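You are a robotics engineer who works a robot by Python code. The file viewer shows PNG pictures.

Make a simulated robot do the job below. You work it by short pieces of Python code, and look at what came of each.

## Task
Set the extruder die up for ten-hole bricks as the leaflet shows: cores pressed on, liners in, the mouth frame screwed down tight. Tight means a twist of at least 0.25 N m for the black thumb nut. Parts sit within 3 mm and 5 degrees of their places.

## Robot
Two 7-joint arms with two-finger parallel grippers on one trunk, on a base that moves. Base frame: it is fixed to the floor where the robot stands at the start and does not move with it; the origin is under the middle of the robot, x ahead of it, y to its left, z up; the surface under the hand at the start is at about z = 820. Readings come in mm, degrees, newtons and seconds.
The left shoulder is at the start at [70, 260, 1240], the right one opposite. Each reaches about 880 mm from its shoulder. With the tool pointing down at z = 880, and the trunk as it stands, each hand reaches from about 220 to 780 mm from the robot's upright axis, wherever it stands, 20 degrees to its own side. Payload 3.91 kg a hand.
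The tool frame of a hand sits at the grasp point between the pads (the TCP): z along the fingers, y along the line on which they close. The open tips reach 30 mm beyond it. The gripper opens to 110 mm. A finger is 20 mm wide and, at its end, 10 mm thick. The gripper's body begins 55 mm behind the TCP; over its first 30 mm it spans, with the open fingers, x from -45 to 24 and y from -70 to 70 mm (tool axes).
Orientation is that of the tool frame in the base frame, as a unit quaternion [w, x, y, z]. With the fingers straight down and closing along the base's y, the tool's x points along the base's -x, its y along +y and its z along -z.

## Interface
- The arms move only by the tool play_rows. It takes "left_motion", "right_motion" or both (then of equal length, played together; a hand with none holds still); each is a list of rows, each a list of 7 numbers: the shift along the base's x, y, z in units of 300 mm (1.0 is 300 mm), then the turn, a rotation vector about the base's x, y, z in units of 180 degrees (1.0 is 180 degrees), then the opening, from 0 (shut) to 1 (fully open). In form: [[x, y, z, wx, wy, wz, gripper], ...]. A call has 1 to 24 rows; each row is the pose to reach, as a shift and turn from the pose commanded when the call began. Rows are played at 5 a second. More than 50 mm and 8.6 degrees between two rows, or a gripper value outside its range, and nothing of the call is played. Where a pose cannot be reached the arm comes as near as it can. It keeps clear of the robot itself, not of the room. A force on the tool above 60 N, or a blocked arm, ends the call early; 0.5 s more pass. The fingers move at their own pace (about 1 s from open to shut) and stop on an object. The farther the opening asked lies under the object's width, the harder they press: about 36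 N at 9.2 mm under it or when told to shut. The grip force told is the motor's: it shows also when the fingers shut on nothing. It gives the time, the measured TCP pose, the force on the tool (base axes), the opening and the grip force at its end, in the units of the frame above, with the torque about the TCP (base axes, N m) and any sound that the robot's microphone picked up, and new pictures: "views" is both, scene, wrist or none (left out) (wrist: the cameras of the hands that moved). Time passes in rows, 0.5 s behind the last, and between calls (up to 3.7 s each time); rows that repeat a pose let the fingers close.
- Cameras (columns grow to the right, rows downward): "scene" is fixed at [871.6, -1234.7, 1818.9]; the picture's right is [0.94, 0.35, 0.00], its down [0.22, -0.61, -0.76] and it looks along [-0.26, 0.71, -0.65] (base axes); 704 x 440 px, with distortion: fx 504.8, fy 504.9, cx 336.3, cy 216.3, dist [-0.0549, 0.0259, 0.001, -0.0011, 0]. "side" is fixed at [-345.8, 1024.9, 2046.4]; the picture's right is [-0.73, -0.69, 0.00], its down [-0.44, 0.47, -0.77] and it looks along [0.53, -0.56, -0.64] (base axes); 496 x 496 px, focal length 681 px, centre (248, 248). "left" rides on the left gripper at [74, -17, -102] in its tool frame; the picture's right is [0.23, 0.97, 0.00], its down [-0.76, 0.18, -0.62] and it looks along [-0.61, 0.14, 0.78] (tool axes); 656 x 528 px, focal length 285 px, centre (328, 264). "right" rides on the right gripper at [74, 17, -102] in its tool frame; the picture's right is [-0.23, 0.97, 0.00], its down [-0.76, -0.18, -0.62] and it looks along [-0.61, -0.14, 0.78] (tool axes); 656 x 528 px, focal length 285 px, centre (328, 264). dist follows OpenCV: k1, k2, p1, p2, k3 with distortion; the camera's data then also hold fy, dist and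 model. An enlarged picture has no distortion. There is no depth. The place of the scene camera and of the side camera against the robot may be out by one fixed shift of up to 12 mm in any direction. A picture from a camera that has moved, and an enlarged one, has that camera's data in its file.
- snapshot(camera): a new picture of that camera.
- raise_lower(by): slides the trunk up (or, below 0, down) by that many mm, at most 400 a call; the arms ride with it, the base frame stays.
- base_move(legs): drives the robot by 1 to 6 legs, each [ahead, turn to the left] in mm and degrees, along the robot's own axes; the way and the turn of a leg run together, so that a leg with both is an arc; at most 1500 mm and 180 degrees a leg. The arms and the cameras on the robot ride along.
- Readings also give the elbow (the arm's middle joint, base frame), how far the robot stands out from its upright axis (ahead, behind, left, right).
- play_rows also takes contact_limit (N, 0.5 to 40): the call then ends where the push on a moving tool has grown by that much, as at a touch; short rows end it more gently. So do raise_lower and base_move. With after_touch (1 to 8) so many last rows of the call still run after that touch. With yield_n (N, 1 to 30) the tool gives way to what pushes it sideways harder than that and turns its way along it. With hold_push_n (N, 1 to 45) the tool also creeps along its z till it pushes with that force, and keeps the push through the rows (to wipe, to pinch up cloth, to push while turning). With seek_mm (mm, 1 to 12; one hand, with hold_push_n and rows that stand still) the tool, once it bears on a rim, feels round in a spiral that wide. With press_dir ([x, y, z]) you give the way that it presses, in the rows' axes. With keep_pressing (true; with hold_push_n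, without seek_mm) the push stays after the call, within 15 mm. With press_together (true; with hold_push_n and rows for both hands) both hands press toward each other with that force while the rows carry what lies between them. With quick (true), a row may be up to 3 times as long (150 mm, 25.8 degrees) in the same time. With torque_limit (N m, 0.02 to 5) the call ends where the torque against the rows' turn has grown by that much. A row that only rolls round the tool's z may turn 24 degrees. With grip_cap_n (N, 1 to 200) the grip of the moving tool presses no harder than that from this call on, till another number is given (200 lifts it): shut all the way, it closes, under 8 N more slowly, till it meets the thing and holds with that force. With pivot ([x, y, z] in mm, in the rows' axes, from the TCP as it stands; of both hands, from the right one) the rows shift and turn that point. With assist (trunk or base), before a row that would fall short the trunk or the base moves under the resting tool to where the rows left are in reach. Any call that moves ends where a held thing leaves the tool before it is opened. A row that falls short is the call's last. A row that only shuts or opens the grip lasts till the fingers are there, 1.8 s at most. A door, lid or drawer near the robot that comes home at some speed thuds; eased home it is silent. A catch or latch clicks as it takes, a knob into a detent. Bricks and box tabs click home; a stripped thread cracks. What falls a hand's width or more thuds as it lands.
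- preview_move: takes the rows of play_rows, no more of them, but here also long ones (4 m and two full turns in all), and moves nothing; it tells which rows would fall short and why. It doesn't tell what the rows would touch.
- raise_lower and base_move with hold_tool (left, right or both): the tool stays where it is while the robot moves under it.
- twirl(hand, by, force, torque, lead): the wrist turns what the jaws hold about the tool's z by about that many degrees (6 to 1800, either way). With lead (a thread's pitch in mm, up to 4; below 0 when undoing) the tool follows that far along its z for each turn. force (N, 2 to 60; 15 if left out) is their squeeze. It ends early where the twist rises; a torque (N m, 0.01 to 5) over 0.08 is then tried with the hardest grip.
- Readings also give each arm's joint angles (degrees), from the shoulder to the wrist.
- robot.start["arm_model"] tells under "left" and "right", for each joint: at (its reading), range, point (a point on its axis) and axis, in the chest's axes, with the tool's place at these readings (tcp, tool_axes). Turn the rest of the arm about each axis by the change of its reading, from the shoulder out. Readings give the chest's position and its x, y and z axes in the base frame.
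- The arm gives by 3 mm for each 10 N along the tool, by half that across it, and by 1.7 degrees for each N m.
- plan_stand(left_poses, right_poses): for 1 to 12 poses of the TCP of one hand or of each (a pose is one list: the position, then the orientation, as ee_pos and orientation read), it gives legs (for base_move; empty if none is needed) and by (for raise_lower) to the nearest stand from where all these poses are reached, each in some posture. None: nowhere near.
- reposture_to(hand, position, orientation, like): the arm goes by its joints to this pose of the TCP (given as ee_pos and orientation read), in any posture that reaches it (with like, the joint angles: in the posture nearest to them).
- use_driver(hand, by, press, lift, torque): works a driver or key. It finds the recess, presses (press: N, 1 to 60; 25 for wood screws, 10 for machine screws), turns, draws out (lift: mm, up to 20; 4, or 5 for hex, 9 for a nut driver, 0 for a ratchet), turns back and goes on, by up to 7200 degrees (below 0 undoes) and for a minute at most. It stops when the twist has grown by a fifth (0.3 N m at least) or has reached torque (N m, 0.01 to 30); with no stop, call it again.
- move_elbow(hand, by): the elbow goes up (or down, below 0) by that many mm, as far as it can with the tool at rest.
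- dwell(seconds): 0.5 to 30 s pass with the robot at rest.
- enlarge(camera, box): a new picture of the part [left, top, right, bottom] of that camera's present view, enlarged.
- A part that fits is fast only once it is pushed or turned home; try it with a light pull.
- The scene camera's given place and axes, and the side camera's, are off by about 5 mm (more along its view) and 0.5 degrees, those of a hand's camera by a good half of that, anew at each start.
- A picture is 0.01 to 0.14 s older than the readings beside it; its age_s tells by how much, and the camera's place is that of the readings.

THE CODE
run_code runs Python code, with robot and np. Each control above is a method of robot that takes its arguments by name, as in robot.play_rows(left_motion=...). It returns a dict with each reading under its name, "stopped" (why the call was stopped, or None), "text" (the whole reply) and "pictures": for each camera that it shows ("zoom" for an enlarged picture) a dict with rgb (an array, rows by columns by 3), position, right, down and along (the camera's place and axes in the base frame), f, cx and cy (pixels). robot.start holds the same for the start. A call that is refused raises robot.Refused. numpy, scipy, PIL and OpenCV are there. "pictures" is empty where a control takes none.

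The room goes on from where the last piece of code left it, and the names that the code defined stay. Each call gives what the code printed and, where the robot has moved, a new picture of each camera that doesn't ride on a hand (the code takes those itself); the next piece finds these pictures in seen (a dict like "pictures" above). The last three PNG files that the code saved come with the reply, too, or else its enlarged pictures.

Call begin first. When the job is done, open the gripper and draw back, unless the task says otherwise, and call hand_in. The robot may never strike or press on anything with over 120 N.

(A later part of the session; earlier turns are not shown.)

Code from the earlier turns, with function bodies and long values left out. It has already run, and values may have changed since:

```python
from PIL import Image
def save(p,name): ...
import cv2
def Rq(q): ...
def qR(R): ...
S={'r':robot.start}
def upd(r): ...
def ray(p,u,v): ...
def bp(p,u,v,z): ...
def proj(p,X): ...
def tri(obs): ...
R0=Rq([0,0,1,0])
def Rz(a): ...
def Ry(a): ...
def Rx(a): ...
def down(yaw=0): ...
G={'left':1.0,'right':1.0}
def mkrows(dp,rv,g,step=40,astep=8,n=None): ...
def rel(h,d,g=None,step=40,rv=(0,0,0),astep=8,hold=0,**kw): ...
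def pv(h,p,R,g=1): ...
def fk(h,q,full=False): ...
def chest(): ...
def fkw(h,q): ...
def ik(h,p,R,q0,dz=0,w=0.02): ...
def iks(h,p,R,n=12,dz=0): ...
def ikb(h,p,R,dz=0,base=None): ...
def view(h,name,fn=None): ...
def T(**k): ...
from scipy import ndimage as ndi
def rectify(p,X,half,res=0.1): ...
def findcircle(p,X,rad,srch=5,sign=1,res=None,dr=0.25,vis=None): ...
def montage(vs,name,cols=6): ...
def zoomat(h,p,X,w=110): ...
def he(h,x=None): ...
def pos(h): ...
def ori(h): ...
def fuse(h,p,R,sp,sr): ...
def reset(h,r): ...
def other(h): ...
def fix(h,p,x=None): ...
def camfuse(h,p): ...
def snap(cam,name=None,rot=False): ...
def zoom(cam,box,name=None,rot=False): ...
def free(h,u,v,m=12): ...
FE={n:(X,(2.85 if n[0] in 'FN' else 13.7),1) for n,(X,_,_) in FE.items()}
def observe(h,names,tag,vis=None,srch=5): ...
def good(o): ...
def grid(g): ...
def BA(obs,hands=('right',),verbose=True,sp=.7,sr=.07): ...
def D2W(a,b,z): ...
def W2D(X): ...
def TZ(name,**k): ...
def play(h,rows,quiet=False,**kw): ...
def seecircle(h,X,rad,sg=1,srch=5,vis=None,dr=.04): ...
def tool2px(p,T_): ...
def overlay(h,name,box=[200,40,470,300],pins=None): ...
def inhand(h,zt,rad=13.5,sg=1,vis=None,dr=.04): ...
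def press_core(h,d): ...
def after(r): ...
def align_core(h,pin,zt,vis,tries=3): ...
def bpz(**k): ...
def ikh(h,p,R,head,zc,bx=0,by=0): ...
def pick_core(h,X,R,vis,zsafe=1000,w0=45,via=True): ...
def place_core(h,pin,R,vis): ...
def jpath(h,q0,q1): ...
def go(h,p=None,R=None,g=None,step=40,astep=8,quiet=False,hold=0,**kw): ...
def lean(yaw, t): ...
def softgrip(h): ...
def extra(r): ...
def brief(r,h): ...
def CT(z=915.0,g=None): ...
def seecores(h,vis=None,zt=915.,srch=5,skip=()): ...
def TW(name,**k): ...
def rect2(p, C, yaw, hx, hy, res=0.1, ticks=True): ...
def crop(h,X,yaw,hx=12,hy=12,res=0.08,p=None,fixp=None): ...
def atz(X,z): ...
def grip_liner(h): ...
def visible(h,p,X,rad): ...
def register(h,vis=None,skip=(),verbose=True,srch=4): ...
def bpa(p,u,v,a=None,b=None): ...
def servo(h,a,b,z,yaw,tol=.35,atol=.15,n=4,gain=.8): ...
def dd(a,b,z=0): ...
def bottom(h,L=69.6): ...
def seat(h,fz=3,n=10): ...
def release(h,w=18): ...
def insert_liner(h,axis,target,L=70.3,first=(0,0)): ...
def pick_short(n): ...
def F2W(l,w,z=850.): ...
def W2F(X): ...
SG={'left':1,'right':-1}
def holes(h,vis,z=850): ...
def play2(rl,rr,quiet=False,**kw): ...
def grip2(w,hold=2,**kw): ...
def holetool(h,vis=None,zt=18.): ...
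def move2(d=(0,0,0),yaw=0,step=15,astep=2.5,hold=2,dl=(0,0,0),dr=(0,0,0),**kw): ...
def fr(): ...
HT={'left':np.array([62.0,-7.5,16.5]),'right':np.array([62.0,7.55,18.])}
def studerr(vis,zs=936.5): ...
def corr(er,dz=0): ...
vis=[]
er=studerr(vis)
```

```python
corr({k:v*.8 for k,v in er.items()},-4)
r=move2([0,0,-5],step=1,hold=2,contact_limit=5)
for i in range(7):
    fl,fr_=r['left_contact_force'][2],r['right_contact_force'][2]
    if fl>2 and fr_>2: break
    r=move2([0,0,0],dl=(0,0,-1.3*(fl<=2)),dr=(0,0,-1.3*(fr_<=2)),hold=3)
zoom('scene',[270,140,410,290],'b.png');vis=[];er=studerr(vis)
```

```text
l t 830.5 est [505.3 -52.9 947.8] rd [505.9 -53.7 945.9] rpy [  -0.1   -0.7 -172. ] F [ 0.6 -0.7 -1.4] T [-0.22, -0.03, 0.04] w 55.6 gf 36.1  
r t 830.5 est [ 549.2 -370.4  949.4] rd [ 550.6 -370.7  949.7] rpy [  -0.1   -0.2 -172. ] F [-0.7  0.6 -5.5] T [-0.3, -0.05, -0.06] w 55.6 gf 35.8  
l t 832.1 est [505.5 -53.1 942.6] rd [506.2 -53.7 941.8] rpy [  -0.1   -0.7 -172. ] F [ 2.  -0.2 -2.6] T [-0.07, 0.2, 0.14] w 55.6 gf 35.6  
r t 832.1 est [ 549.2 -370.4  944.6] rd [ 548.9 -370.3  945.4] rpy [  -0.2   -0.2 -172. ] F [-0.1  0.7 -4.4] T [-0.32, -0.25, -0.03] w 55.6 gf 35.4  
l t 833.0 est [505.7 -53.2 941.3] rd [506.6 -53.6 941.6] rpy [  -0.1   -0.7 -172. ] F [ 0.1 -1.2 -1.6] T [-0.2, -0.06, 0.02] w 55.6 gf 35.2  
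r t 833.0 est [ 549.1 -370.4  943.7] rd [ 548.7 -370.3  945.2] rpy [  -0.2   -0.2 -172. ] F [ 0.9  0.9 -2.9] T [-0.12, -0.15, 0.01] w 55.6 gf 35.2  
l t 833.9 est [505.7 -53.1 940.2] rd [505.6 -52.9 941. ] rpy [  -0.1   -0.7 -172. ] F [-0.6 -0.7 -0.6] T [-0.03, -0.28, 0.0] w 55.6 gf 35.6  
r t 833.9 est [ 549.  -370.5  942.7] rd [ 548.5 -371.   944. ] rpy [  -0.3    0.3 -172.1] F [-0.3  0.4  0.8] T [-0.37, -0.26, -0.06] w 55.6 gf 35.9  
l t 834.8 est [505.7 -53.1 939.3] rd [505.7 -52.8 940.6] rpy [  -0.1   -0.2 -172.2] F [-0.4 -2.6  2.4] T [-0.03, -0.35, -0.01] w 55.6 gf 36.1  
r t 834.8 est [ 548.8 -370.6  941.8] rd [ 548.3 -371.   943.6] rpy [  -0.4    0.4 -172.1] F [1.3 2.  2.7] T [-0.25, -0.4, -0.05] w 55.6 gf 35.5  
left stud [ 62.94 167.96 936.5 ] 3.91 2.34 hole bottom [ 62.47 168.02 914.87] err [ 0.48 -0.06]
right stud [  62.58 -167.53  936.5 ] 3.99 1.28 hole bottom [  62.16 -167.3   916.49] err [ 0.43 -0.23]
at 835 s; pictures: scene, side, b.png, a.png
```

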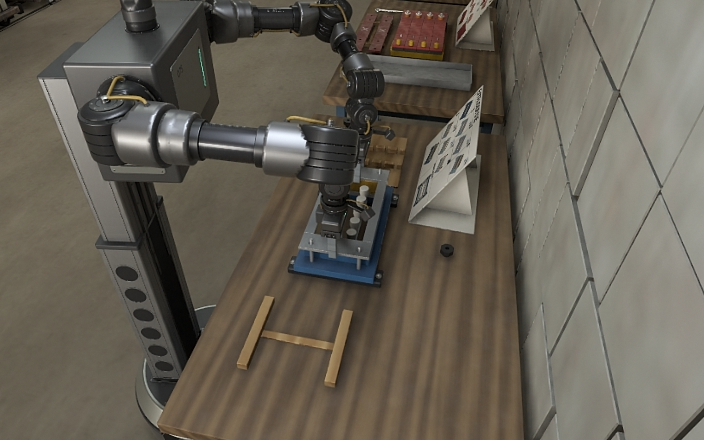

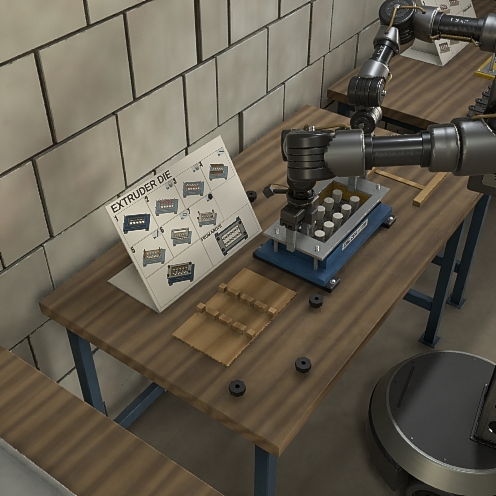

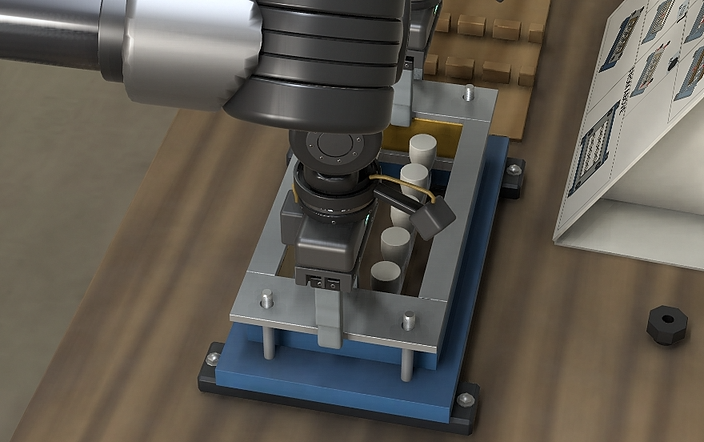

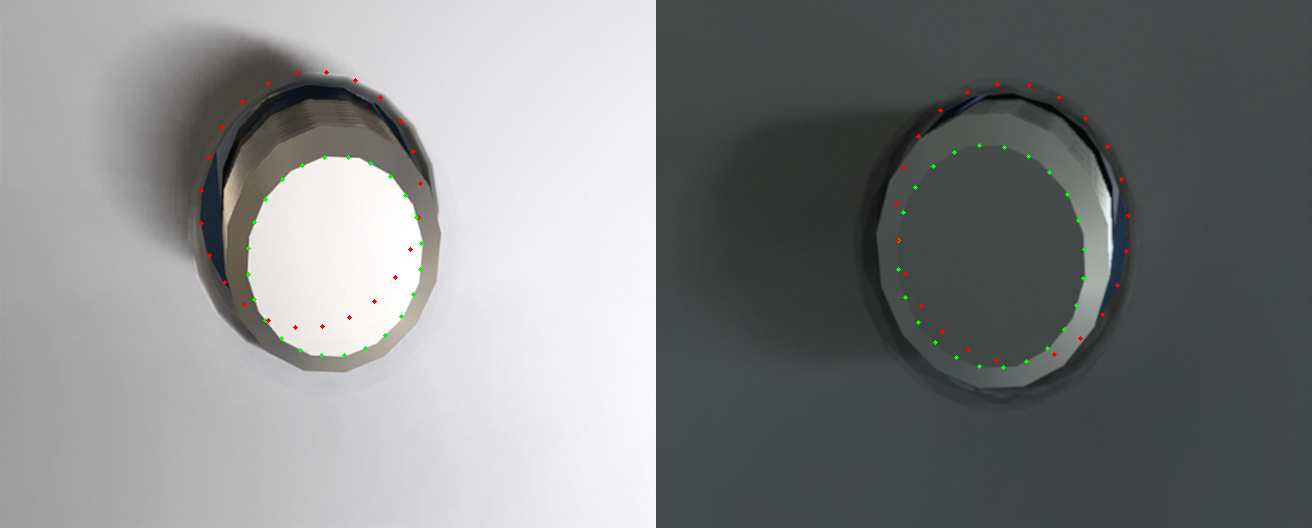

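```python
grip2(60,2);grip2(66,2)
move2([0,0,25],step=5);move2([0,0,70],step=25)
for h in SG: register(h,srch=5)
zoom('scene',[270,140,410,290],'a.png');zoom('side',[245,165,400,300],'b.png')
for h in SG:
    print(h,[ (W2D(y[0]).round(1),round(y[1],2),round(y[2],1)) for y in [seecircle(h,D2W(a,168*SG[h],936.5),4,sg=0,srch=2,dr=.05) for a in (62,-62)]])
snap('right','c.png')
```

```text
l t 837.2 est [505.5 -53.  939.6] rd [505.5 -52.8 941.2] rpy [  -0.1   -0.2 -172.2] F [ 0.5 -0.8  0.1] T [0.0, 0.06, -0.01] w 59.5 gf 0.1  
r t 837.2 est [ 548.8 -370.5  942.1] rd [ 548.  -371.   943.7] rpy [  -0.4    0.4 -172.1] F [ 0.6 -0.1  0.3] T [0.04, -0.03, -0.01] w 59.7 gf 0.0  
l t 838.2 est [505.5 -53.  939.6] rd [505.7 -52.7 941. ] rpy [  -0.1   -0.2 -172.2] F [-0.5 -0.8 -0.4] T [-0.01, 0.02, 0.03] w 65.8 gf 0.1  
r t 838.2 est [ 548.8 -370.5  942.1] rd [ 548.7 -369.9  942.4] rpy [  -0.4    0.4 -172.1] F [-0.1  0.3 -0.3] T [0.01, -0.04, 0.01] w 65.7 gf 0.0  
l t 839.9 est [505.2 -53.1 964.4] rd [504.1 -53.3 963.5] rpy [  -0.3   -0.3 -172.1] F [ 1.1 -0.1  0.1] T [-0.03, 0.0, -0.01] w 65.8 gf 0.2  
r t 839.9 est [ 548.8 -370.3  966.8] rd [ 548.8 -369.3  965.4] rpy [  -0.3   -0.3 -172.1] F [-0.2 -0.4 -0.7] T [0.01, 0.01, -0.03] w 65.7 gf 0.1  
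l t 841.1 est [ 505.1  -52.9 1034.3] rd [ 504.9  -52.5 1034. ] rpy [  -0.4   -0.4 -172. ] F [ 0.1  0.7 -0.1] T [-0.02, 0.02, -0.01] w 65.8 gf 0.0  
r t 841.1 est [ 549.5 -370.1 1036.2] rd [ 551.3 -369.6 1035. ] rpy [  -0.3   -0.3 -172.1] F [0.1 1.2 0.1] T [-0.02, -0.04, -0.03] w 65.7 gf 0.1  
 reg ['F0', 'F1', 'N1', 'F2', 'N2', 'F3', 'N3', 'F4', 'N4'] corr [-1.04  0.24 -0.4   0.1   0.01  0.19] rms 0.026 -> die [  -0.98  161.3  1033.71] rpy [  -0.6    -0.42 -179.58]
 reg ['F0', 'N0', 'F1', 'N1', 'F2', 'N2', 'F3', 'N3', 'F4'] corr [ 0.37  0.27 -2.09 -0.03 -0.08 -0.36] rms 0.017 -> die [   1.4  -159.46 1034.21] rpy [ -0.23  -0.24 179.66]
left [(array([ 62. , 168.1, 936.5]), np.float64(3.97), np.float64(2.1)), (array([-62.3, 168.2, 936.5]), np.float64(3.94), np.float64(1.2))]
right [(array([  62.1, -168. ,  936.5]), np.float64(3.94), np.float64(1.2)), (array([ -62.5, -168. ,  936.5]), np.float64(3.95), np.float64(1.1))]
at 841 s; pictures: scene, side, a.png, b.png, c.png
```

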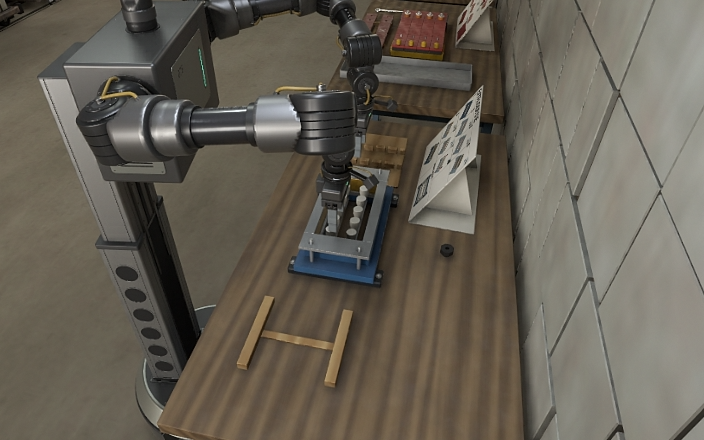

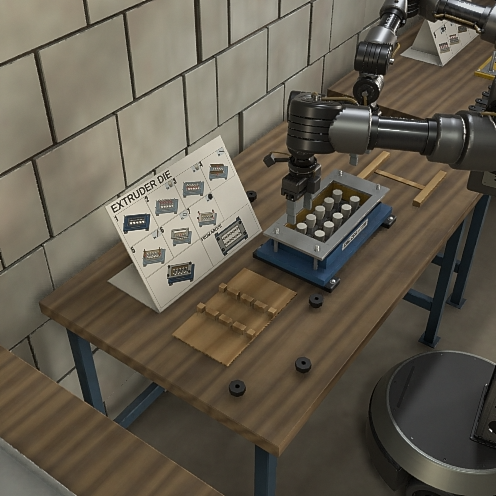

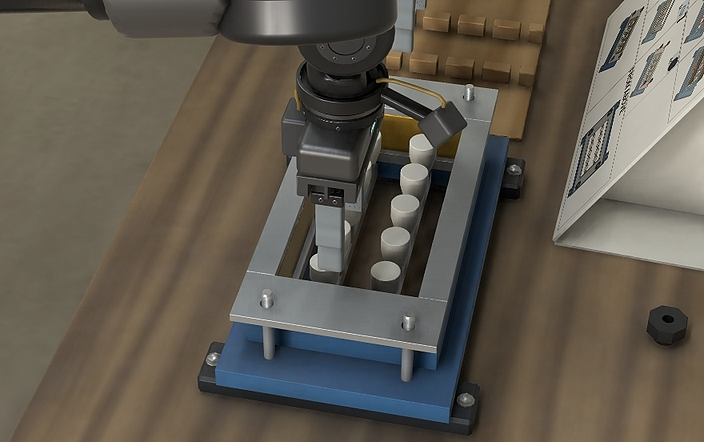

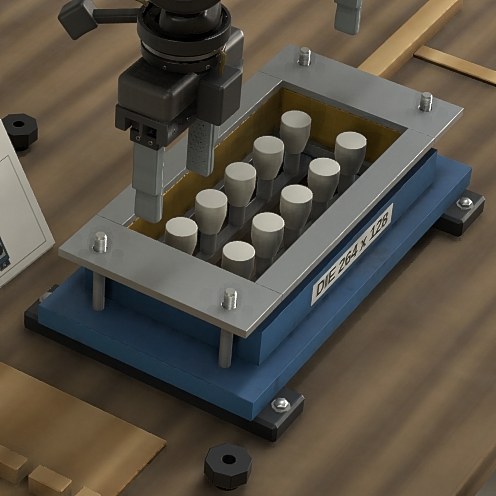

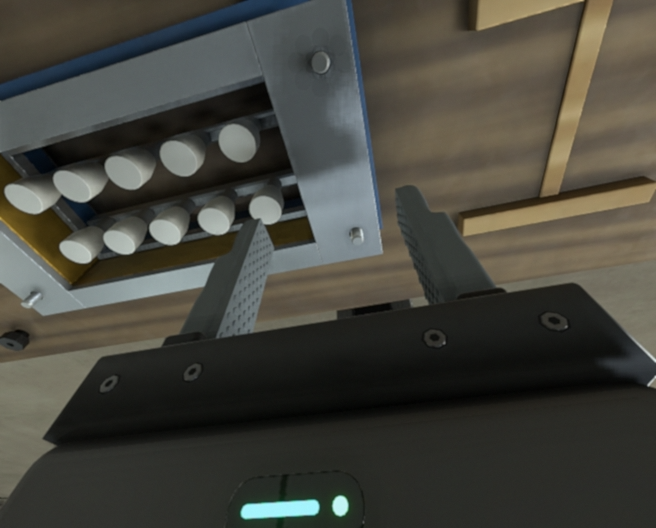

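```python
go('right',[600,-480,1100],down(188),g=50/110)
h='left';X=FE['n3'][0]
go(h,[X[0]+20,X[1],1020],down(188),g=50/110)
r=go(h,[X[0],X[1],930],down(188),hold=3,step=25);print(r['left_joint angles'])
def seenut(h,X,vis=None,name=None,srch=5):
    p=snap(h);d=np.linalg.norm(X-p['position']);z=zoomat(h,p,X,w=int(np.clip(2*26*285/d*1.5,100,400)))
    Y,rr,s=findcircle(z,X,5.4,srch,-1,dr=.06)
    im=rectify(z,Y,24,.1);g=cv2.GaussianBlur(np.sqrt(im.astype(np.float32)),(0,0),1.5)
    best=(-1,)
    t_=np.linspace(-4.5,4.5,9)
    for ang in np.arange(0,45,.5):
        A=np.radians(ang+45*np.arange(8));nx,ny=np.cos(A)[:,None],np.sin(A)[:,None]
        for ap in np.arange(15,18.6,.1):
            def smp(a_):
                xs=240+10*(a_*nx-t_*ny);ys=240-10*(a_*ny+t_*nx);return np.stack([ndi.map_coordinates(g[...,c],[ys,xs],order=1) for c in range(3)],-1)
            sc_=np.sqrt(np.abs(smp(ap+.25)-smp(ap-.25)).sum(-1)).mean()
            if sc_>best[0]: best=(sc_,ang,ap)
    _,ang,ap=best;im=im.copy()
    pts=[(int(240+10*ap/np.cos(np.pi/8)*np.cos(np.radians(ang+22.5+45*k))),int(240-10*ap/np.cos(np.pi/8)*np.sin(np.radians(ang+22.5+45*k)))) for k in range(8)]
    for q in pts: cv2.circle(im,q,3,(255,0,0),-1)
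    cv2.circle(im,(240,240),int(rr*10),(0,255,0),1)
    if vis is not None: vis.append(cv2.resize(im,(320,320)))
    if name: save(z,name)
    print(' nut',Y,'r',round(rr,2),'s',round(s,2),'flat normal',ang,'apothem',round(ap,2),round(best[0],2))
    return Y,ang,s
vis=[];Y,ang,s=seenut(h,X,vis,'b.png');montage(vis,'a.png',1)
zoom('scene',[430,235,465,265],'c.png')
```

```text
r t 842.5 est [ 599.1 -480.4 1100.5] rd [ 597.9 -480.9 1101.2] rpy [  -0.2   -0.1 -171.8] F [ 0.2 -0.2 -0.1] T [-0.04, -0.01, 0.02] w 49.7 gf 0.1  
l t 844.0 est [ 398.9   15.5 1020. ] rd [ 398.9   15.8 1019.9] rpy [  -0.    -0.1 -172.1] F [ 1.  -0.3  0.1] T [-0.01, 0.02, -0.03] w 49.4 gf 0.1  
l t 845.4 est [378.9  14.8 929.4] rd [379.   14.  928.5] rpy [  -0.    -0.1 -172.1] F [ 0.3 -0.5 -0.5] T [0.03, 0.01, 0.01] w 49.4 gf 0.0  
[86.4, 46.9, -120.3, 116.5, -61.0, -16.3, -33.8]
 nut [378.83  16.33 842.24] r 5.4 s 1.9 flat normal 23.0 apothem 17.5 2.03
at 845 s; pictures: scene, side, b.png, a.png, c.png
```

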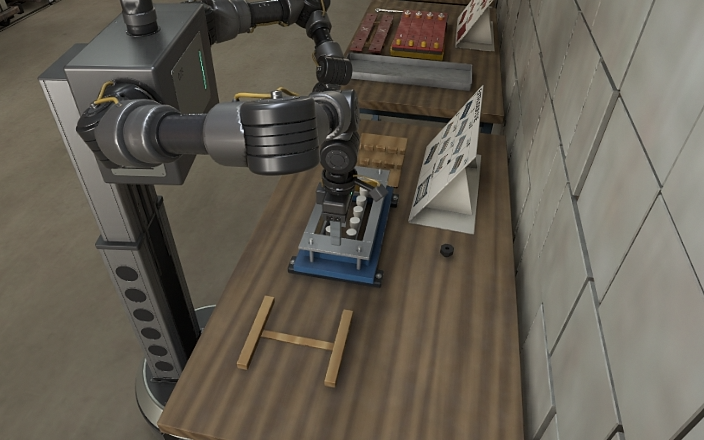

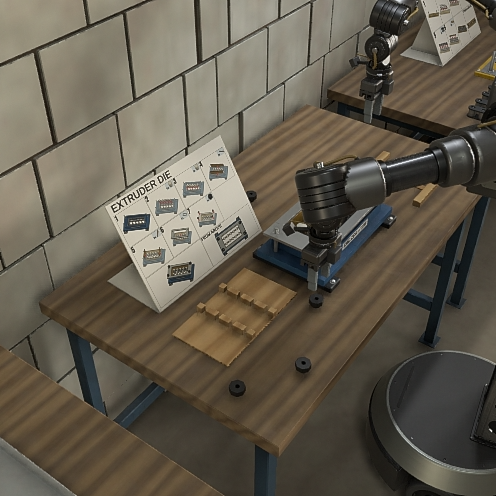

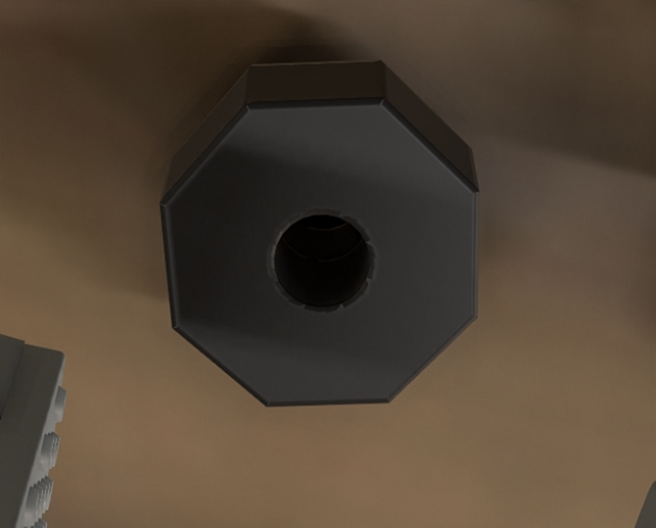

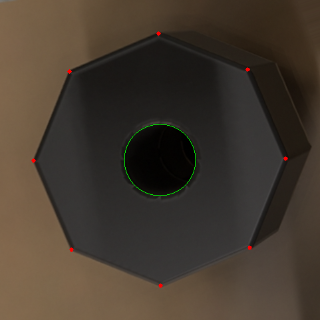

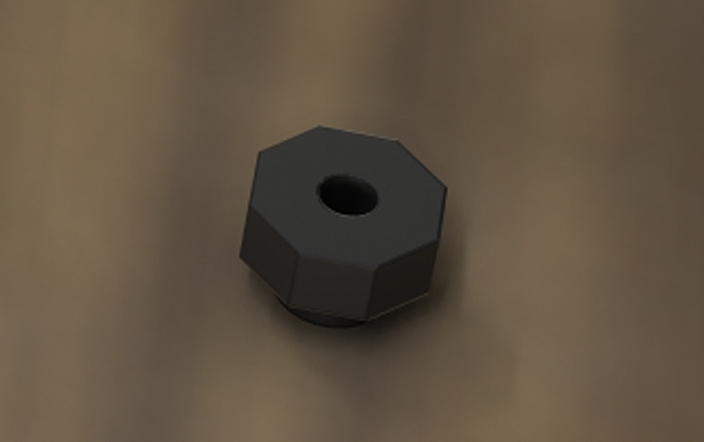

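```python
ZN=842.3
def pick_nut(h,X,yaw,vis,zsafe=1020):
    R=down(yaw)
    go(h,[X[0],X[1],ZN+35],R,g=50/110,step=15,hold=2,quiet=True)
    Y,ang,s=seenut(h,np.r_[X[:2],ZN],vis,srch=3);assert s>1.2
    dy=(ang-yaw+22.5)%45-22.5;assert abs(dy)<4
    R=down(yaw+dy)
    r=go(h,[Y[0],Y[1],855],R,step=8,hold=2,contact_limit=4,quiet=True);assert not r['stopped']
    o,rr,s=inhand(h,pos(h)[2]-ZN,5.4,-1,dr=.06);print(' before grip',o,round(rr,2),round(s,2))
    if abs(o[0])>.5:
        rel(h,ori(h).apply([o[0],o[1],0]),hold=2,quiet=True);print(' again',inhand(h,pos(h)[2]-ZN,5.4,-1,dr=.06))
    rel(h,[0,0,0],g=41/110,hold=2,grip_cap_n=10,quiet=True)
    rel(h,[0,0,0],g=36/110,hold=2,grip_cap_n=10,quiet=True)
    r=rel(h,[0,0,0],g=30/110,hold=3,grip_cap_n=10,quiet=True)
    r=rel(h,[0,0,0],g=26/110,hold=3,grip_cap_n=15);assert 32.5<r[h+'_width']<36
    zt=pos(h)[2]-ZN
    r=rel(h,[0,0,zsafe-855],step=20,hold=1);assert 32.5<r[h+'_width']<36
    return zt
go(h,[X[0],X[1],960],down(240),quiet=True);go(h,[X[0],X[1],960],down(293))
vis=[];zt=pick_nut(h,Y,293,vis);montage(vis,'a.png',1)
print(zt,inhand(h,zt,5.4,-1,dr=.06));zoom(h,[230,130,430,330],'b.png')
```

```text
l t 849.1 est [379.1  15.3 960. ] rd [379.3  15.2 960. ] rpy [  0.  -0. -67.] F [-0.4 -0.7  0.4] T [0.02, -0.02, 0.0] w 49.4 gf 0.0  
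 nut [379.95  16.57 842.3 ] r 5.38 s 1.96 flat normal 23.0 apothem 17.1 2.24
 before grip [-1.18  0.73 12.65] 5.56 1.87
 again (array([ 0.45, -0.54, 12.55]), np.float64(5.599592623998886), np.float64(1.860867684084286))
l t 858.3 est [381.   16.  854.9] rd [380.6  15.6 854.8] rpy [  0.  -0. -67.] F [-0.2  0.7  0.5] T [0.0, 0.03, 0.0] w 34.6 gf 13.9  
l t 860.8 est [ 380.8   16.3 1019.9] rd [ 380.6   16.6 1019.9] rpy [ -0.   0. -67.] F [-0.4 -0.3  0.2] T [0.0, 0.01, 0.01] w 34.6 gf 14.0  
12.584618065644122 (array([ 1.49,  0.21, 12.58]), np.float64(5.559377536977598), np.float64(1.8554908706704945))
at 861 s; pictures: scene, side, a.png, b.png
```

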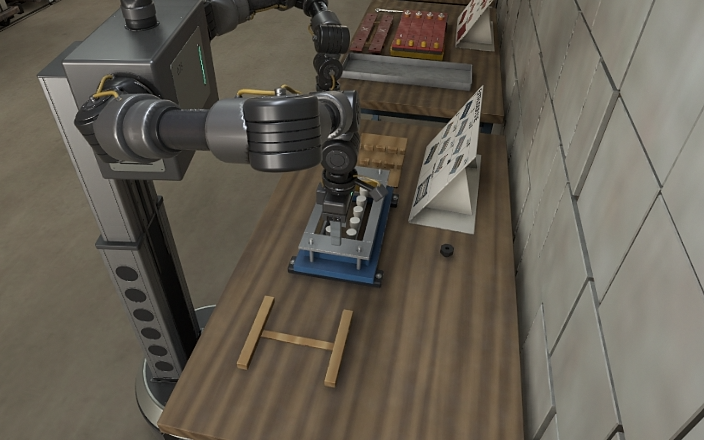

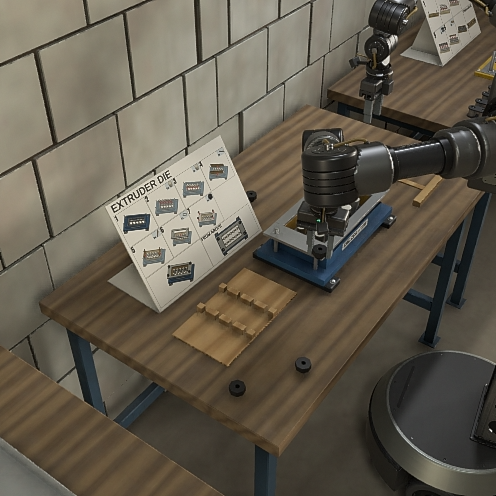

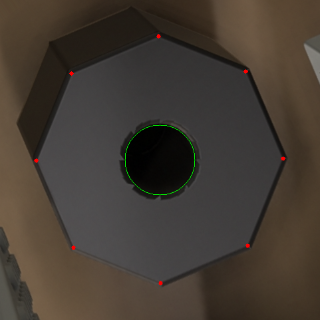

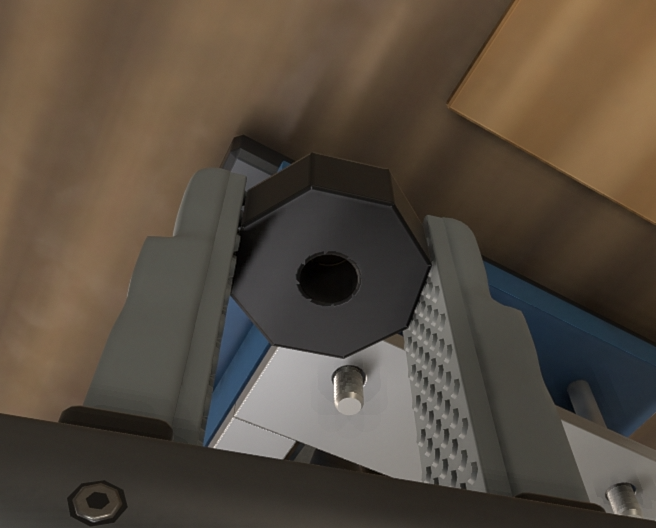

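```python
def align_nut(h,ab,zt,vis,tries=3):
    X=D2W(ab[0],ab[1],936.5)
    for i in range(tries):
        o,_,s1=inhand(h,zt,5.5,-1,vis=vis if i==0 else None,dr=.06);C=pos(h)+ori(h).apply(o+[0,0,22.3])
        Yp,rr,s2=seecircle(h,X,4,sg=0,srch=3.5,vis=vis,dr=.04)
        d=(Yp-C)[:2];print(' stud-model',(Yp-X)[:2],'r',round(rr,2),'s',round(s2,2),'inhand',o,round(s1,2),'d',d)
        if np.abs(d).max()<.6 or i==tries-1: return d,o
        rel(h,[d[0]*.7,d[1]*.7,0],hold=2,quiet=True)
ST=D2W(-62,168,1020)
go(h,ST,down(340),quiet=True)
r=go(h,ST-[0,0,6],down(383),hold=3);print(r['left_joint angles'])
vis=[];d,o=align_nut(h,(-62,168),zt,vis);montage(vis,'a.png',4);zoom(h,[230,80,430,280],'b.png')
```

```text
l t 865.1 est [ 443.   -54.3 1013.1] rd [ 443.5  -54.4 1012.1] rpy [-0.1  0.  23. ] F [ 0.2 -0.6 -0.4] T [0.0, -0.02, 0.04] w 34.6 gf 13.2  
[81.3, 37.1, -95.7, 114.7, -82.7, -10.9, 172.8]
 stud-model [-0.96  0.25] r 3.82 s 1.05 inhand [ 1.91  0.23 12.58] 1.26 d [0.29 0.42]
at 865 s; pictures: scene, side, a.png, b.png
```

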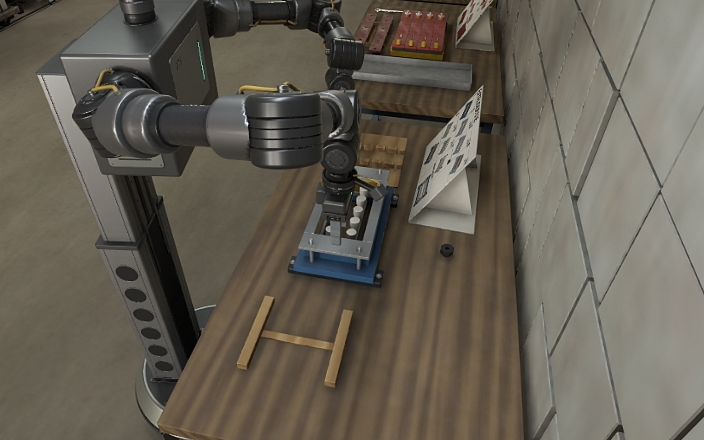

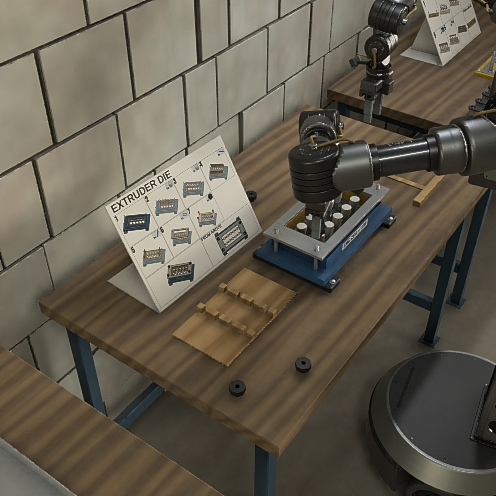

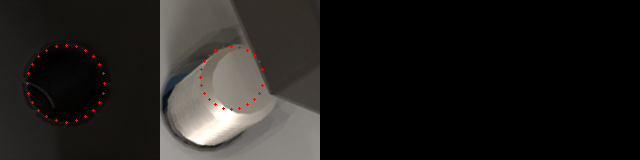

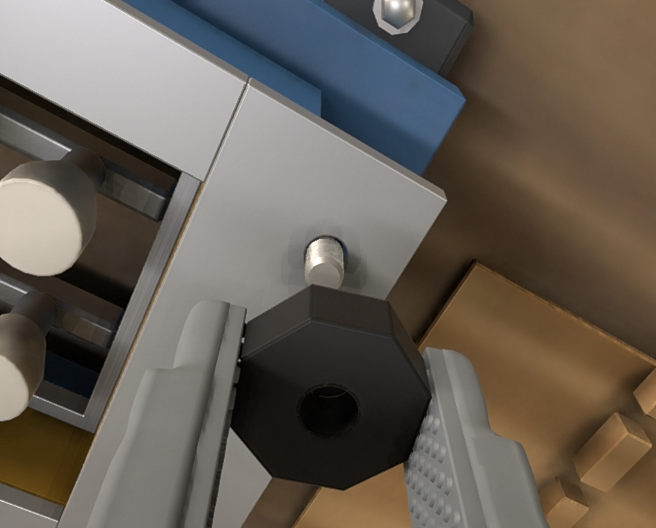

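```python
def nut_servo(h,ab,o,z,yaw,n=3,tol=.45):
    for i in range(n+1):
        C=W2D(pos(h)+ori(h).apply(o+[0,0,22.3]));e=np.array(ab)-C[:2];ez=z-pos(h)[2]
        w=np.degrees((down(yaw)*ori(h).inv()).as_rotvec())
        print(' nut bottom',C,'err',e)
        if i==n or (np.abs(e).max()<tol and abs(ez)<1.5 and np.abs(w).max()<.4): return e
        rel(h,dd(*(e*(1 if i==0 else .75)),ez),rv=w*(np.abs(w)>.2),step=8,hold=3,quiet=True);register(h)
on=np.array([1.5,.1,zt])
go(h,ST-[0,0,15],down(368),hold=2);register(h)
e=nut_servo(h,(-62,168),on,977,368)
r=rel(h,dd(*(e*.6),-14),step=.8,hold=2,contact_limit=4);register(h);print(W2D(pos(h)+ori(h).apply(on+[0,0,22.3])))
zoom(h,[230,130,430,330],'a.png');zoom('side',[290,225,345,280],'b.png')
```

```text
l t 866.2 est [ 441.8  -54.1 1004.8] rd [ 440.   -53.9 1004.4] rpy [0.1 0.  8.1] F [ 0.5  0.7 -0.2] T [0.01, 0.01, -0.02] w 34.6 gf 13.6  
 reg ['F0', 'N0', 'F1', 'N1', 'F2', 'N2', 'F3'] corr [-0.4  -0.47  0.91  0.29  0.06  0.15] rms 0.02 -> die [ -63.2   167.5  1006.07] rpy [0.39 0.05 0.39]
 nut bottom [-64.73 167.82 971.19] err [2.73 0.18]
 reg ['F0', 'N0', 'F1', 'N1', 'F2', 'N2'] corr [ 0.28 -0.33 -0.45  0.07 -0.13  0.25] rms 0.019 -> die [-60.17 167.41 976.61] rpy [ 0.   -0.1   0.45]
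 nut bottom [-61.61 167.5  941.73] err [-0.39  0.5 ]
 reg ['F0', 'N0', 'F1', 'N1', 'F2', 'N2'] corr [ 0.25 -0.28 -0.66  0.04  0.01 -0.15] rms 0.025 -> die [-60.13 167.67 976.39] rpy [-0.   -0.1  -0.04]
 nut bottom [-61.57 167.77 941.5 ] err [-0.43  0.23]
l t 872.3 est [444.2 -54.4 965.1] rd [444.2 -54.4 965.1] rpy [-0.1  0.   7.8] F [-0.4  0.9  1.1] T [0.03, -0.01, 0.02] w 34.6 gf 13.9 STOP stopped in row 16 (left hand): the force on the tool changed by as much as was asked; the  
 reg ['N0', 'N1', 'N2'] corr [ 0.03  0.07 -0.4   0.04  0.01 -0.05] rms 0.012 -> die [-59.93 167.8  965.29] rpy [-0.06 -0.01 -0.08]
[-61.42 167.86 930.4 ]
at 872 s; pictures: scene, side, a.png, b.png
```

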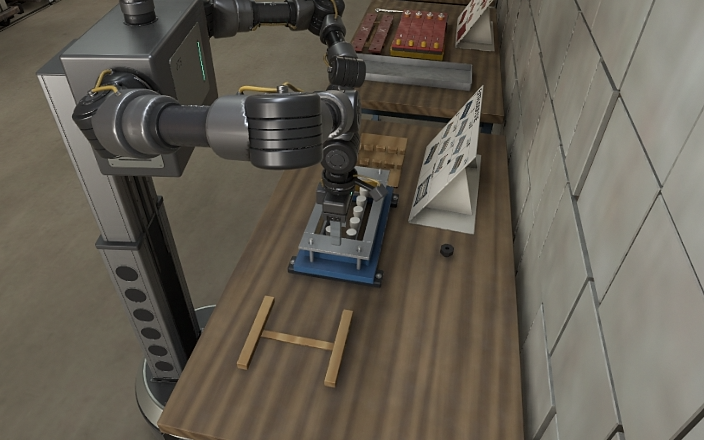

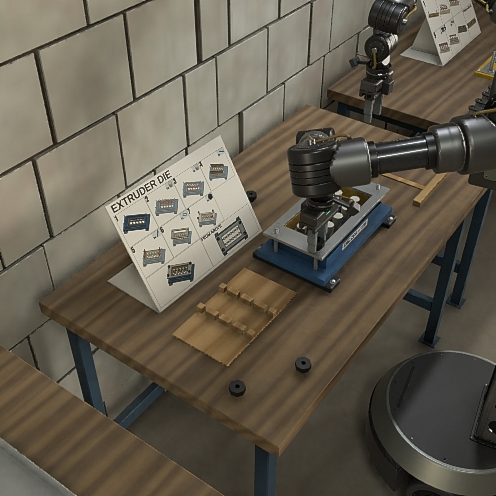

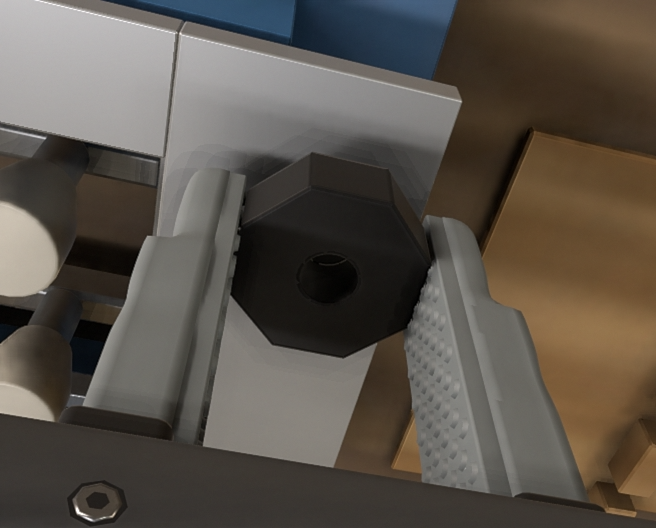

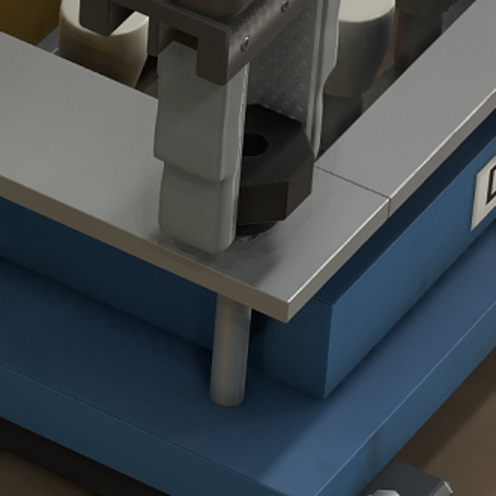

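```python
def screw(h,o,deg,push=0,lead=1.5,tl=.12):
    n=int(np.ceil(abs(deg)/8));v=ori(h).apply([o[0],o[1],0]);rows=[]
    for i in range(1,n+1):
        a=deg*i/n;d=v-Rz(-a).apply(v)+[0,0,-lead*a/360-push*min(1,i/2)]
        rows.append(list(d/300)+[0,0,-a/180,G[h]])
    rows+=[rows[-1]]*2
    return play(h,rows,torque_limit=tl)
r=screw(h,on,150,push=.8);print(r['left_joint angles'])
if not r['stopped']: r=screw(h,on,150);print(r['left_joint angles'])
print(r['text'])
```

```text
l t 876.5 est [441.3 -54.9 964.1] rd [441.  -54.9 964.3] rpy [  -0.    -0.  -142.3] F [-0.3  0.2 -0.1] T [0.01, 0.01, 0.03] w 34.6 gf 13.7  
[88.4, 32.1, -119.7, 110.8, -61.7, -11.7, 6.3]
l t 880.8 est [443.1 -52.9 963.9] rd [443.  -52.9 964. ] rpy [-0.2  0.  67.5] F [ 0.1 -0.3  4. ] T [-0.03, 0.05, 0.04] w 34.6 gf 14.0  
[90.9, 30.5, -125.7, 110.1, -56.0, -10.9, -144.1]
time_s: 880.8
left_ee_pos: [443.0, -52.9, 964.0]
left_orientation: [0.001, -0.555, 0.832, -0.002]
left_contact_force: [0.1, -0.3, 4.0]
left_mean force: [0.52, 0.2, 3.77]
left_wrist_torque: [-0.03, 0.05, 0.04]
left_width: 34.6
left_finger_force: 14.0
left_joint angles: [90.9, 30.5, -125.7, 110.1, -56.0, -10.9, -144.1]
left_elbow: [349.8, 118.6, 1363.1]
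right_ee_pos: [597.7, -481.0, 1101.4]
right_orientation: [-0.002, 0.997, 0.073, -0.003]
right_contact_force: [0.6, -0.6, -1.2]
right_mean force: [-0.14, 0.2, -0.06]
right_wrist_torque: [-0.02, 0.03, 0.02]
right_width: 49.7
right_finger_force: 0.0
right_joint angles: [106.6, 29.5, -118.1, 116.8, -65.8, 4.6, 3.9]
right_elbow: [600.8, -698.2, 1457.2]
left joints allow a turn about the tool's z of: [30.0, -320.0]
trunk travel left (down, up): [-880.0, 60.0]
robot x, y, heading: [93.0, -421.3, 17.5]
stands out: [563.0, 284.0, 509.0, 499.0]
chest position: [89.3, -417.6, 1376.2]
chest axes: [[0.9534, 0.3017, 0.0001], [-0.3017, 0.9534, 0.0001], [-0.0001, -0.0001, 1.0]]
at 881 s; pictures: scene, side
```

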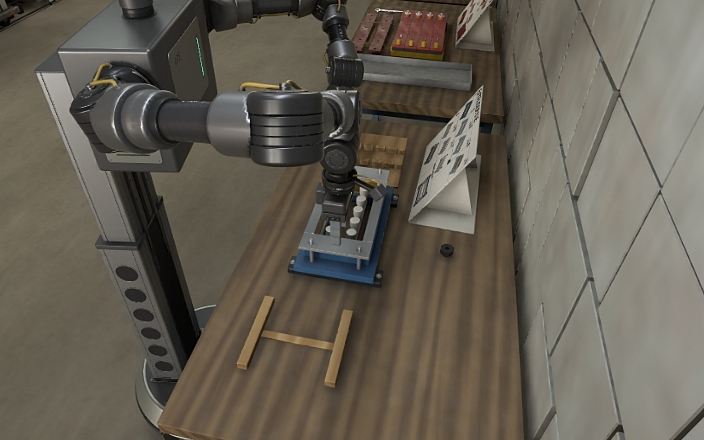

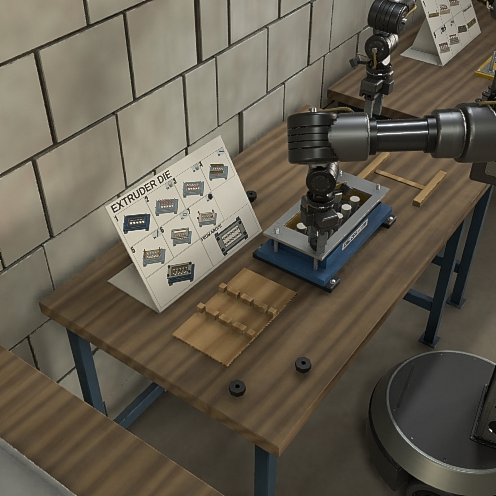

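```python
def pulltest(h):
    up=0
    for i in range(4):
        r=rel(h,[0,0,1.3],step=.7,hold=3);up+=1.3
        if r[h+'_contact_force'][2]<-3: break
    ok=r[h+'_contact_force'][2]<-3
    rel(h,[0,0,-1.5 if ok else -up],step=.7,hold=2);return ok
print(pulltest(h))
```

```text
l t 881.9 est [443.  -52.9 964.7] rd [443.  -53.  964.1] rpy [-0.2  0.  67.5] F [1.9 0.9 0.9] T [-0.01, 0.02, -0.08] w 34.6 gf 13.4  
l t 883.0 est [443.  -52.9 965.4] rd [443.  -52.9 964.1] rpy [-0.2  0.  67.5] F [-0.6 -0.8 -2.1] T [0.02, 0.05, -0.02] w 34.6 gf 13.8  
l t 884.1 est [443.  -52.9 966.1] rd [443.1 -52.9 964.1] rpy [-0.2  0.  67.6] F [-1.1 -1.7 -9.4] T [0.0, 0.0, -0.05] w 34.6 gf 13.7  
l t 885.2 est [443.  -52.9 964.5] rd [443.  -52.9 964.1] rpy [-0.2  0.  67.6] F [ 1.3  0.4 -6.2] T [0.02, 0.04, -0.07] w 34.6 gf 14.0  
True
at 885 s; pictures: scene, side
```

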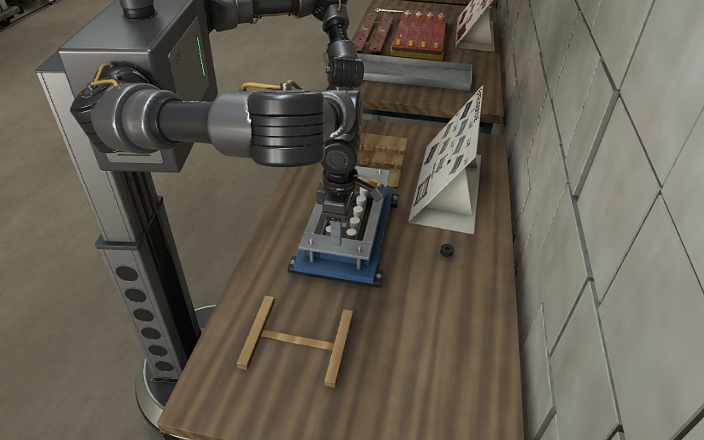

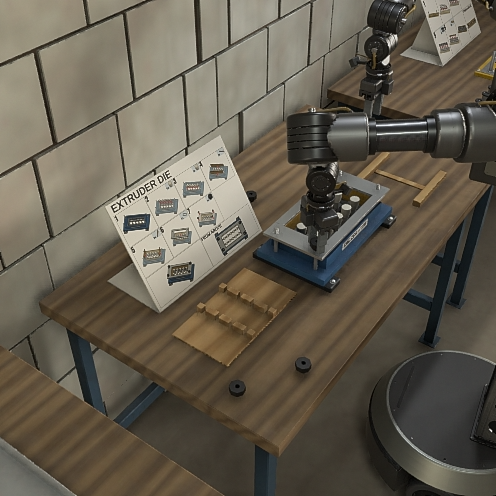

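```python
def yawof(h): return (ori(h)*R0.inv()).as_euler('xyz',degrees=True)[2]
def recentre(h,ab,back,z=None):
    z=S['r'][h+'_ee_pos'][2] if z is None else z;yw=yawof(h)
    rel(h,[0,0,0],g=40/110,hold=1,quiet=True);rel(h,[0,0,0],g=47/110,hold=1,quiet=True)
    n=int(np.ceil(abs(back)/20))
    if n: play(h,[[0,0,0,0,0,back*i/n/180,G[h]] for i in list(range(1,n+1))+[n,n]],quiet=True)
    for i in range(3):
        o,rr,s=inhand(h,zt,5.5,-1,dr=.06)
        try: register(h)
        except Exception as ex: print('no reg')
        e=D2W(ab[0],ab[1],z)-pos(h);print(' nut in tool',o,round(rr,2),round(s,2),'err',e)
        w=np.degrees((down(yw+back)*ori(h).inv()).as_rotvec())
        if np.abs(e[:2]).max()<.45 and abs(e[2])<1.2: break
        rel(h,e*.8,rv=w*(np.abs(w)>.25),hold=3,quiet=True)
def tw(h,by,**kw):
    r=upd(robot.twirl(hand=h,by=by,**kw));reset(h,r);G[h]=r[h+'_width']/110;brief(r,h)
    print([l for l in r['text'].split('\n') if not any(l.startswith(k) for k in ['time_s','left_','right_','trunk travel','robot x','stands out','chest '])],r[h+'_joint angles']);return r
recentre(h,(-62,168),135)
r=tw(h,720,force=15,torque=.08,lead=1.5)
zoom(h,[230,130,430,330],'a.png');zoom('side',[290,225,345,280],'b.png')
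```

```text
reg ['F0', 'N0', 'F1', 'N1', 'N2'] corr [-0.37 -0.23  0.1  -0.1  -0.01  0.21] rms 0.017 -> die [-61.76 169.26 965.82] rpy [  -0.11   -0.13 -164.92]
 nut in tool [ 0.39  0.93 12.58] 5.3 1.68 err [-0.07 -1.28 -1.72]
 reg ['F0', 'N0', 'F1', 'N1'] corr [-0.41 -0.3  -0.21 -0.03  0.    0.04] rms 0.006 -> die [-62.3  168.06 964.29] rpy [  -0.13   -0.15 -165.25]
 nut in tool [ 0.32  0.08 12.58] 5.37 1.58 err [ 0.3  -0.01 -0.19]
l t 943.3 est [443.7 -53.7 961.4] rd [443.7 -53.7 961.4] rpy [  -0.7   -0.1 -158. ] F [0.2 0.8 0.4] T [-0.01, 0.01, 0.01] w 53.5 gf 0.2  ['fingers rolled: 720.0', 'strokes: 6']
['fingers rolled: 720.0', 'strokes: 6'] [69.2, 35.3, -90.3, 106.3, -83.6, -19.7, -15.3]
at 943 s; pictures: scene, side, a.png, b.png
```

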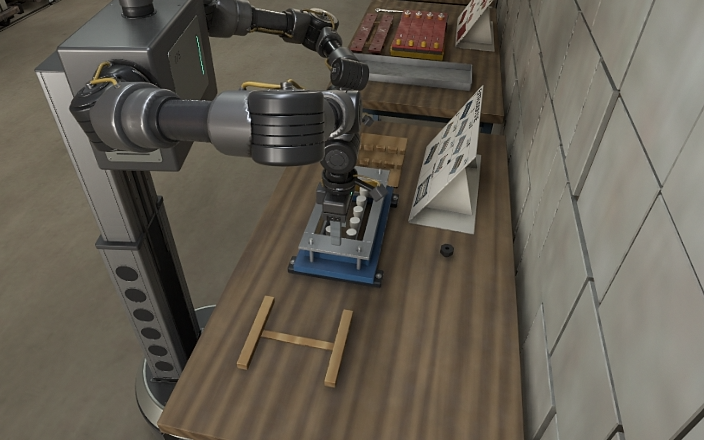

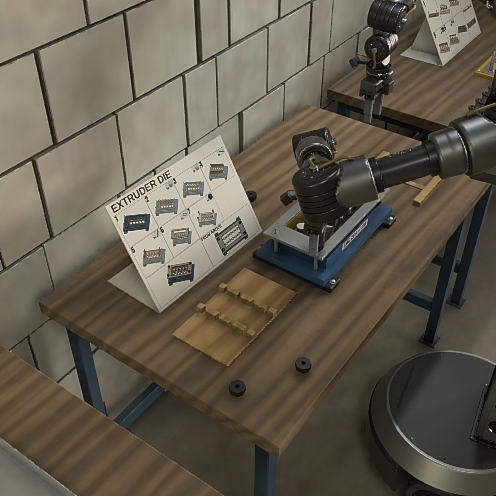

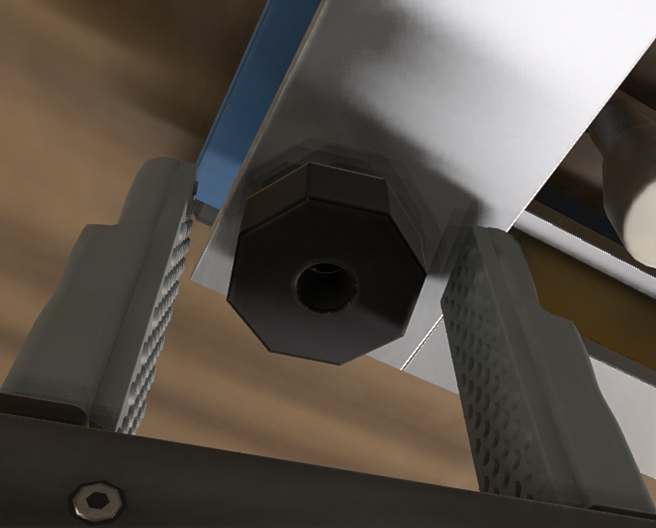

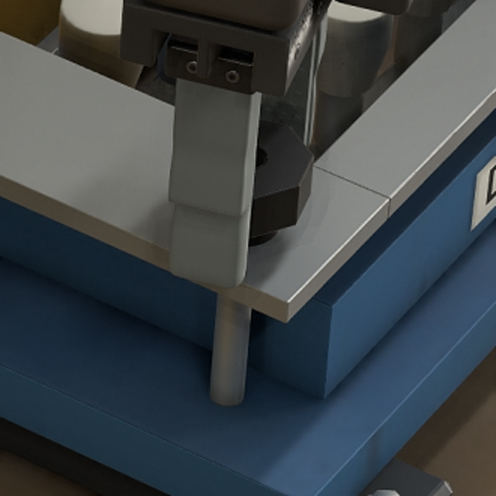

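```python
def nut_height(h,ab,z0,reg=True,vis=None):
    if reg: register(h,verbose=False)
    X=D2W(ab[0],ab[1],z0);Y,rr,s=seecircle(h,X,5.4,sg=-1,srch=4,dr=.06,vis=vis);c=snap(h)['position']
    d=Y-c;t_=((X-c)[:2]@d[:2])/(d[:2]@d[:2]);P=c+t_*d
    print(' nut top z',round(P[2],2),'side miss',round(np.linalg.norm((P-X)[:2]),2),'r',round(rr,2),'s',round(s,2));return P[2]
r=upd(robot.move_elbow(hand=h,by=70));reset(h,r);print(r['left_joint angles'],extra(r))
zn=nut_height(h,(-62,168),949)
def centre(h,ab,z,yaw=None):
    yaw=yawof(h) if yaw is None else yaw
    for i in range(3):
        e=D2W(ab[0],ab[1],z)-pos(h);w=np.degrees((down(yaw)*ori(h).inv()).as_rotvec())
        if np.abs(e[:2]).max()<.45 and abs(e[2])<1 and np.abs(w).max()<.4: break
        rel(h,e*.85,rv=w*(np.abs(w)>.25),hold=3,quiet=True);register(h)
centre(h,(-62,168),zn+12.6)
r=tw(h,1200,force=15,torque=.08,lead=1.5)
nut_height(h,(-62,168),945)
zoom(h,[230,130,430,330],'a.png');zoom('side',[290,225,345,280],'b.png')
```

```text
[84.9, 32.5, -115.2, 109.1, -65.5, -13.0, -10.6] []
 nut top z 948.7 side miss 0.08 r 5.36 s 1.65
 reg ['F0', 'N0', 'F1', 'N1'] corr [-0.81  0.12 -0.11  0.01  0.08 -0.  ] rms 0.015 -> die [-62.8  168.24 961.39] rpy [  -0.11   -0.12 -165.65]
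 reg ['F0', 'N0', 'F1', 'N1'] corr [-0.18  0.06 -0.17  0.01  0.03  0.01] rms 0.007 -> die [-62.34 168.17 961.27] rpy [  -0.18   -0.16 -165.65]
l t 983.3 est [443.3 -54.2 957.4] rd [443.3 -54.2 957.4] rpy [  -0.9   -0.  -154.9] F [-0.4  0.3 -0.5] T [0.03, -0.02, 0.0] w 52.9 gf 0.1 STOP the twist at the wrist rose to the torque asked for ['fingers rolled: 407.0', 'strokes: 5']
['fingers rolled: 407.0', 'strokes: 5', 'stopped: the twist at the wrist rose to the torque asked for'] [73.1, 35.1, -96.4, 107.1, -79.5, -18.0, -11.3]
 nut top z 946.97 side miss 0.16 r 5.44 s 1.67
at 983 s; pictures: scene, side, a.png, b.png
```

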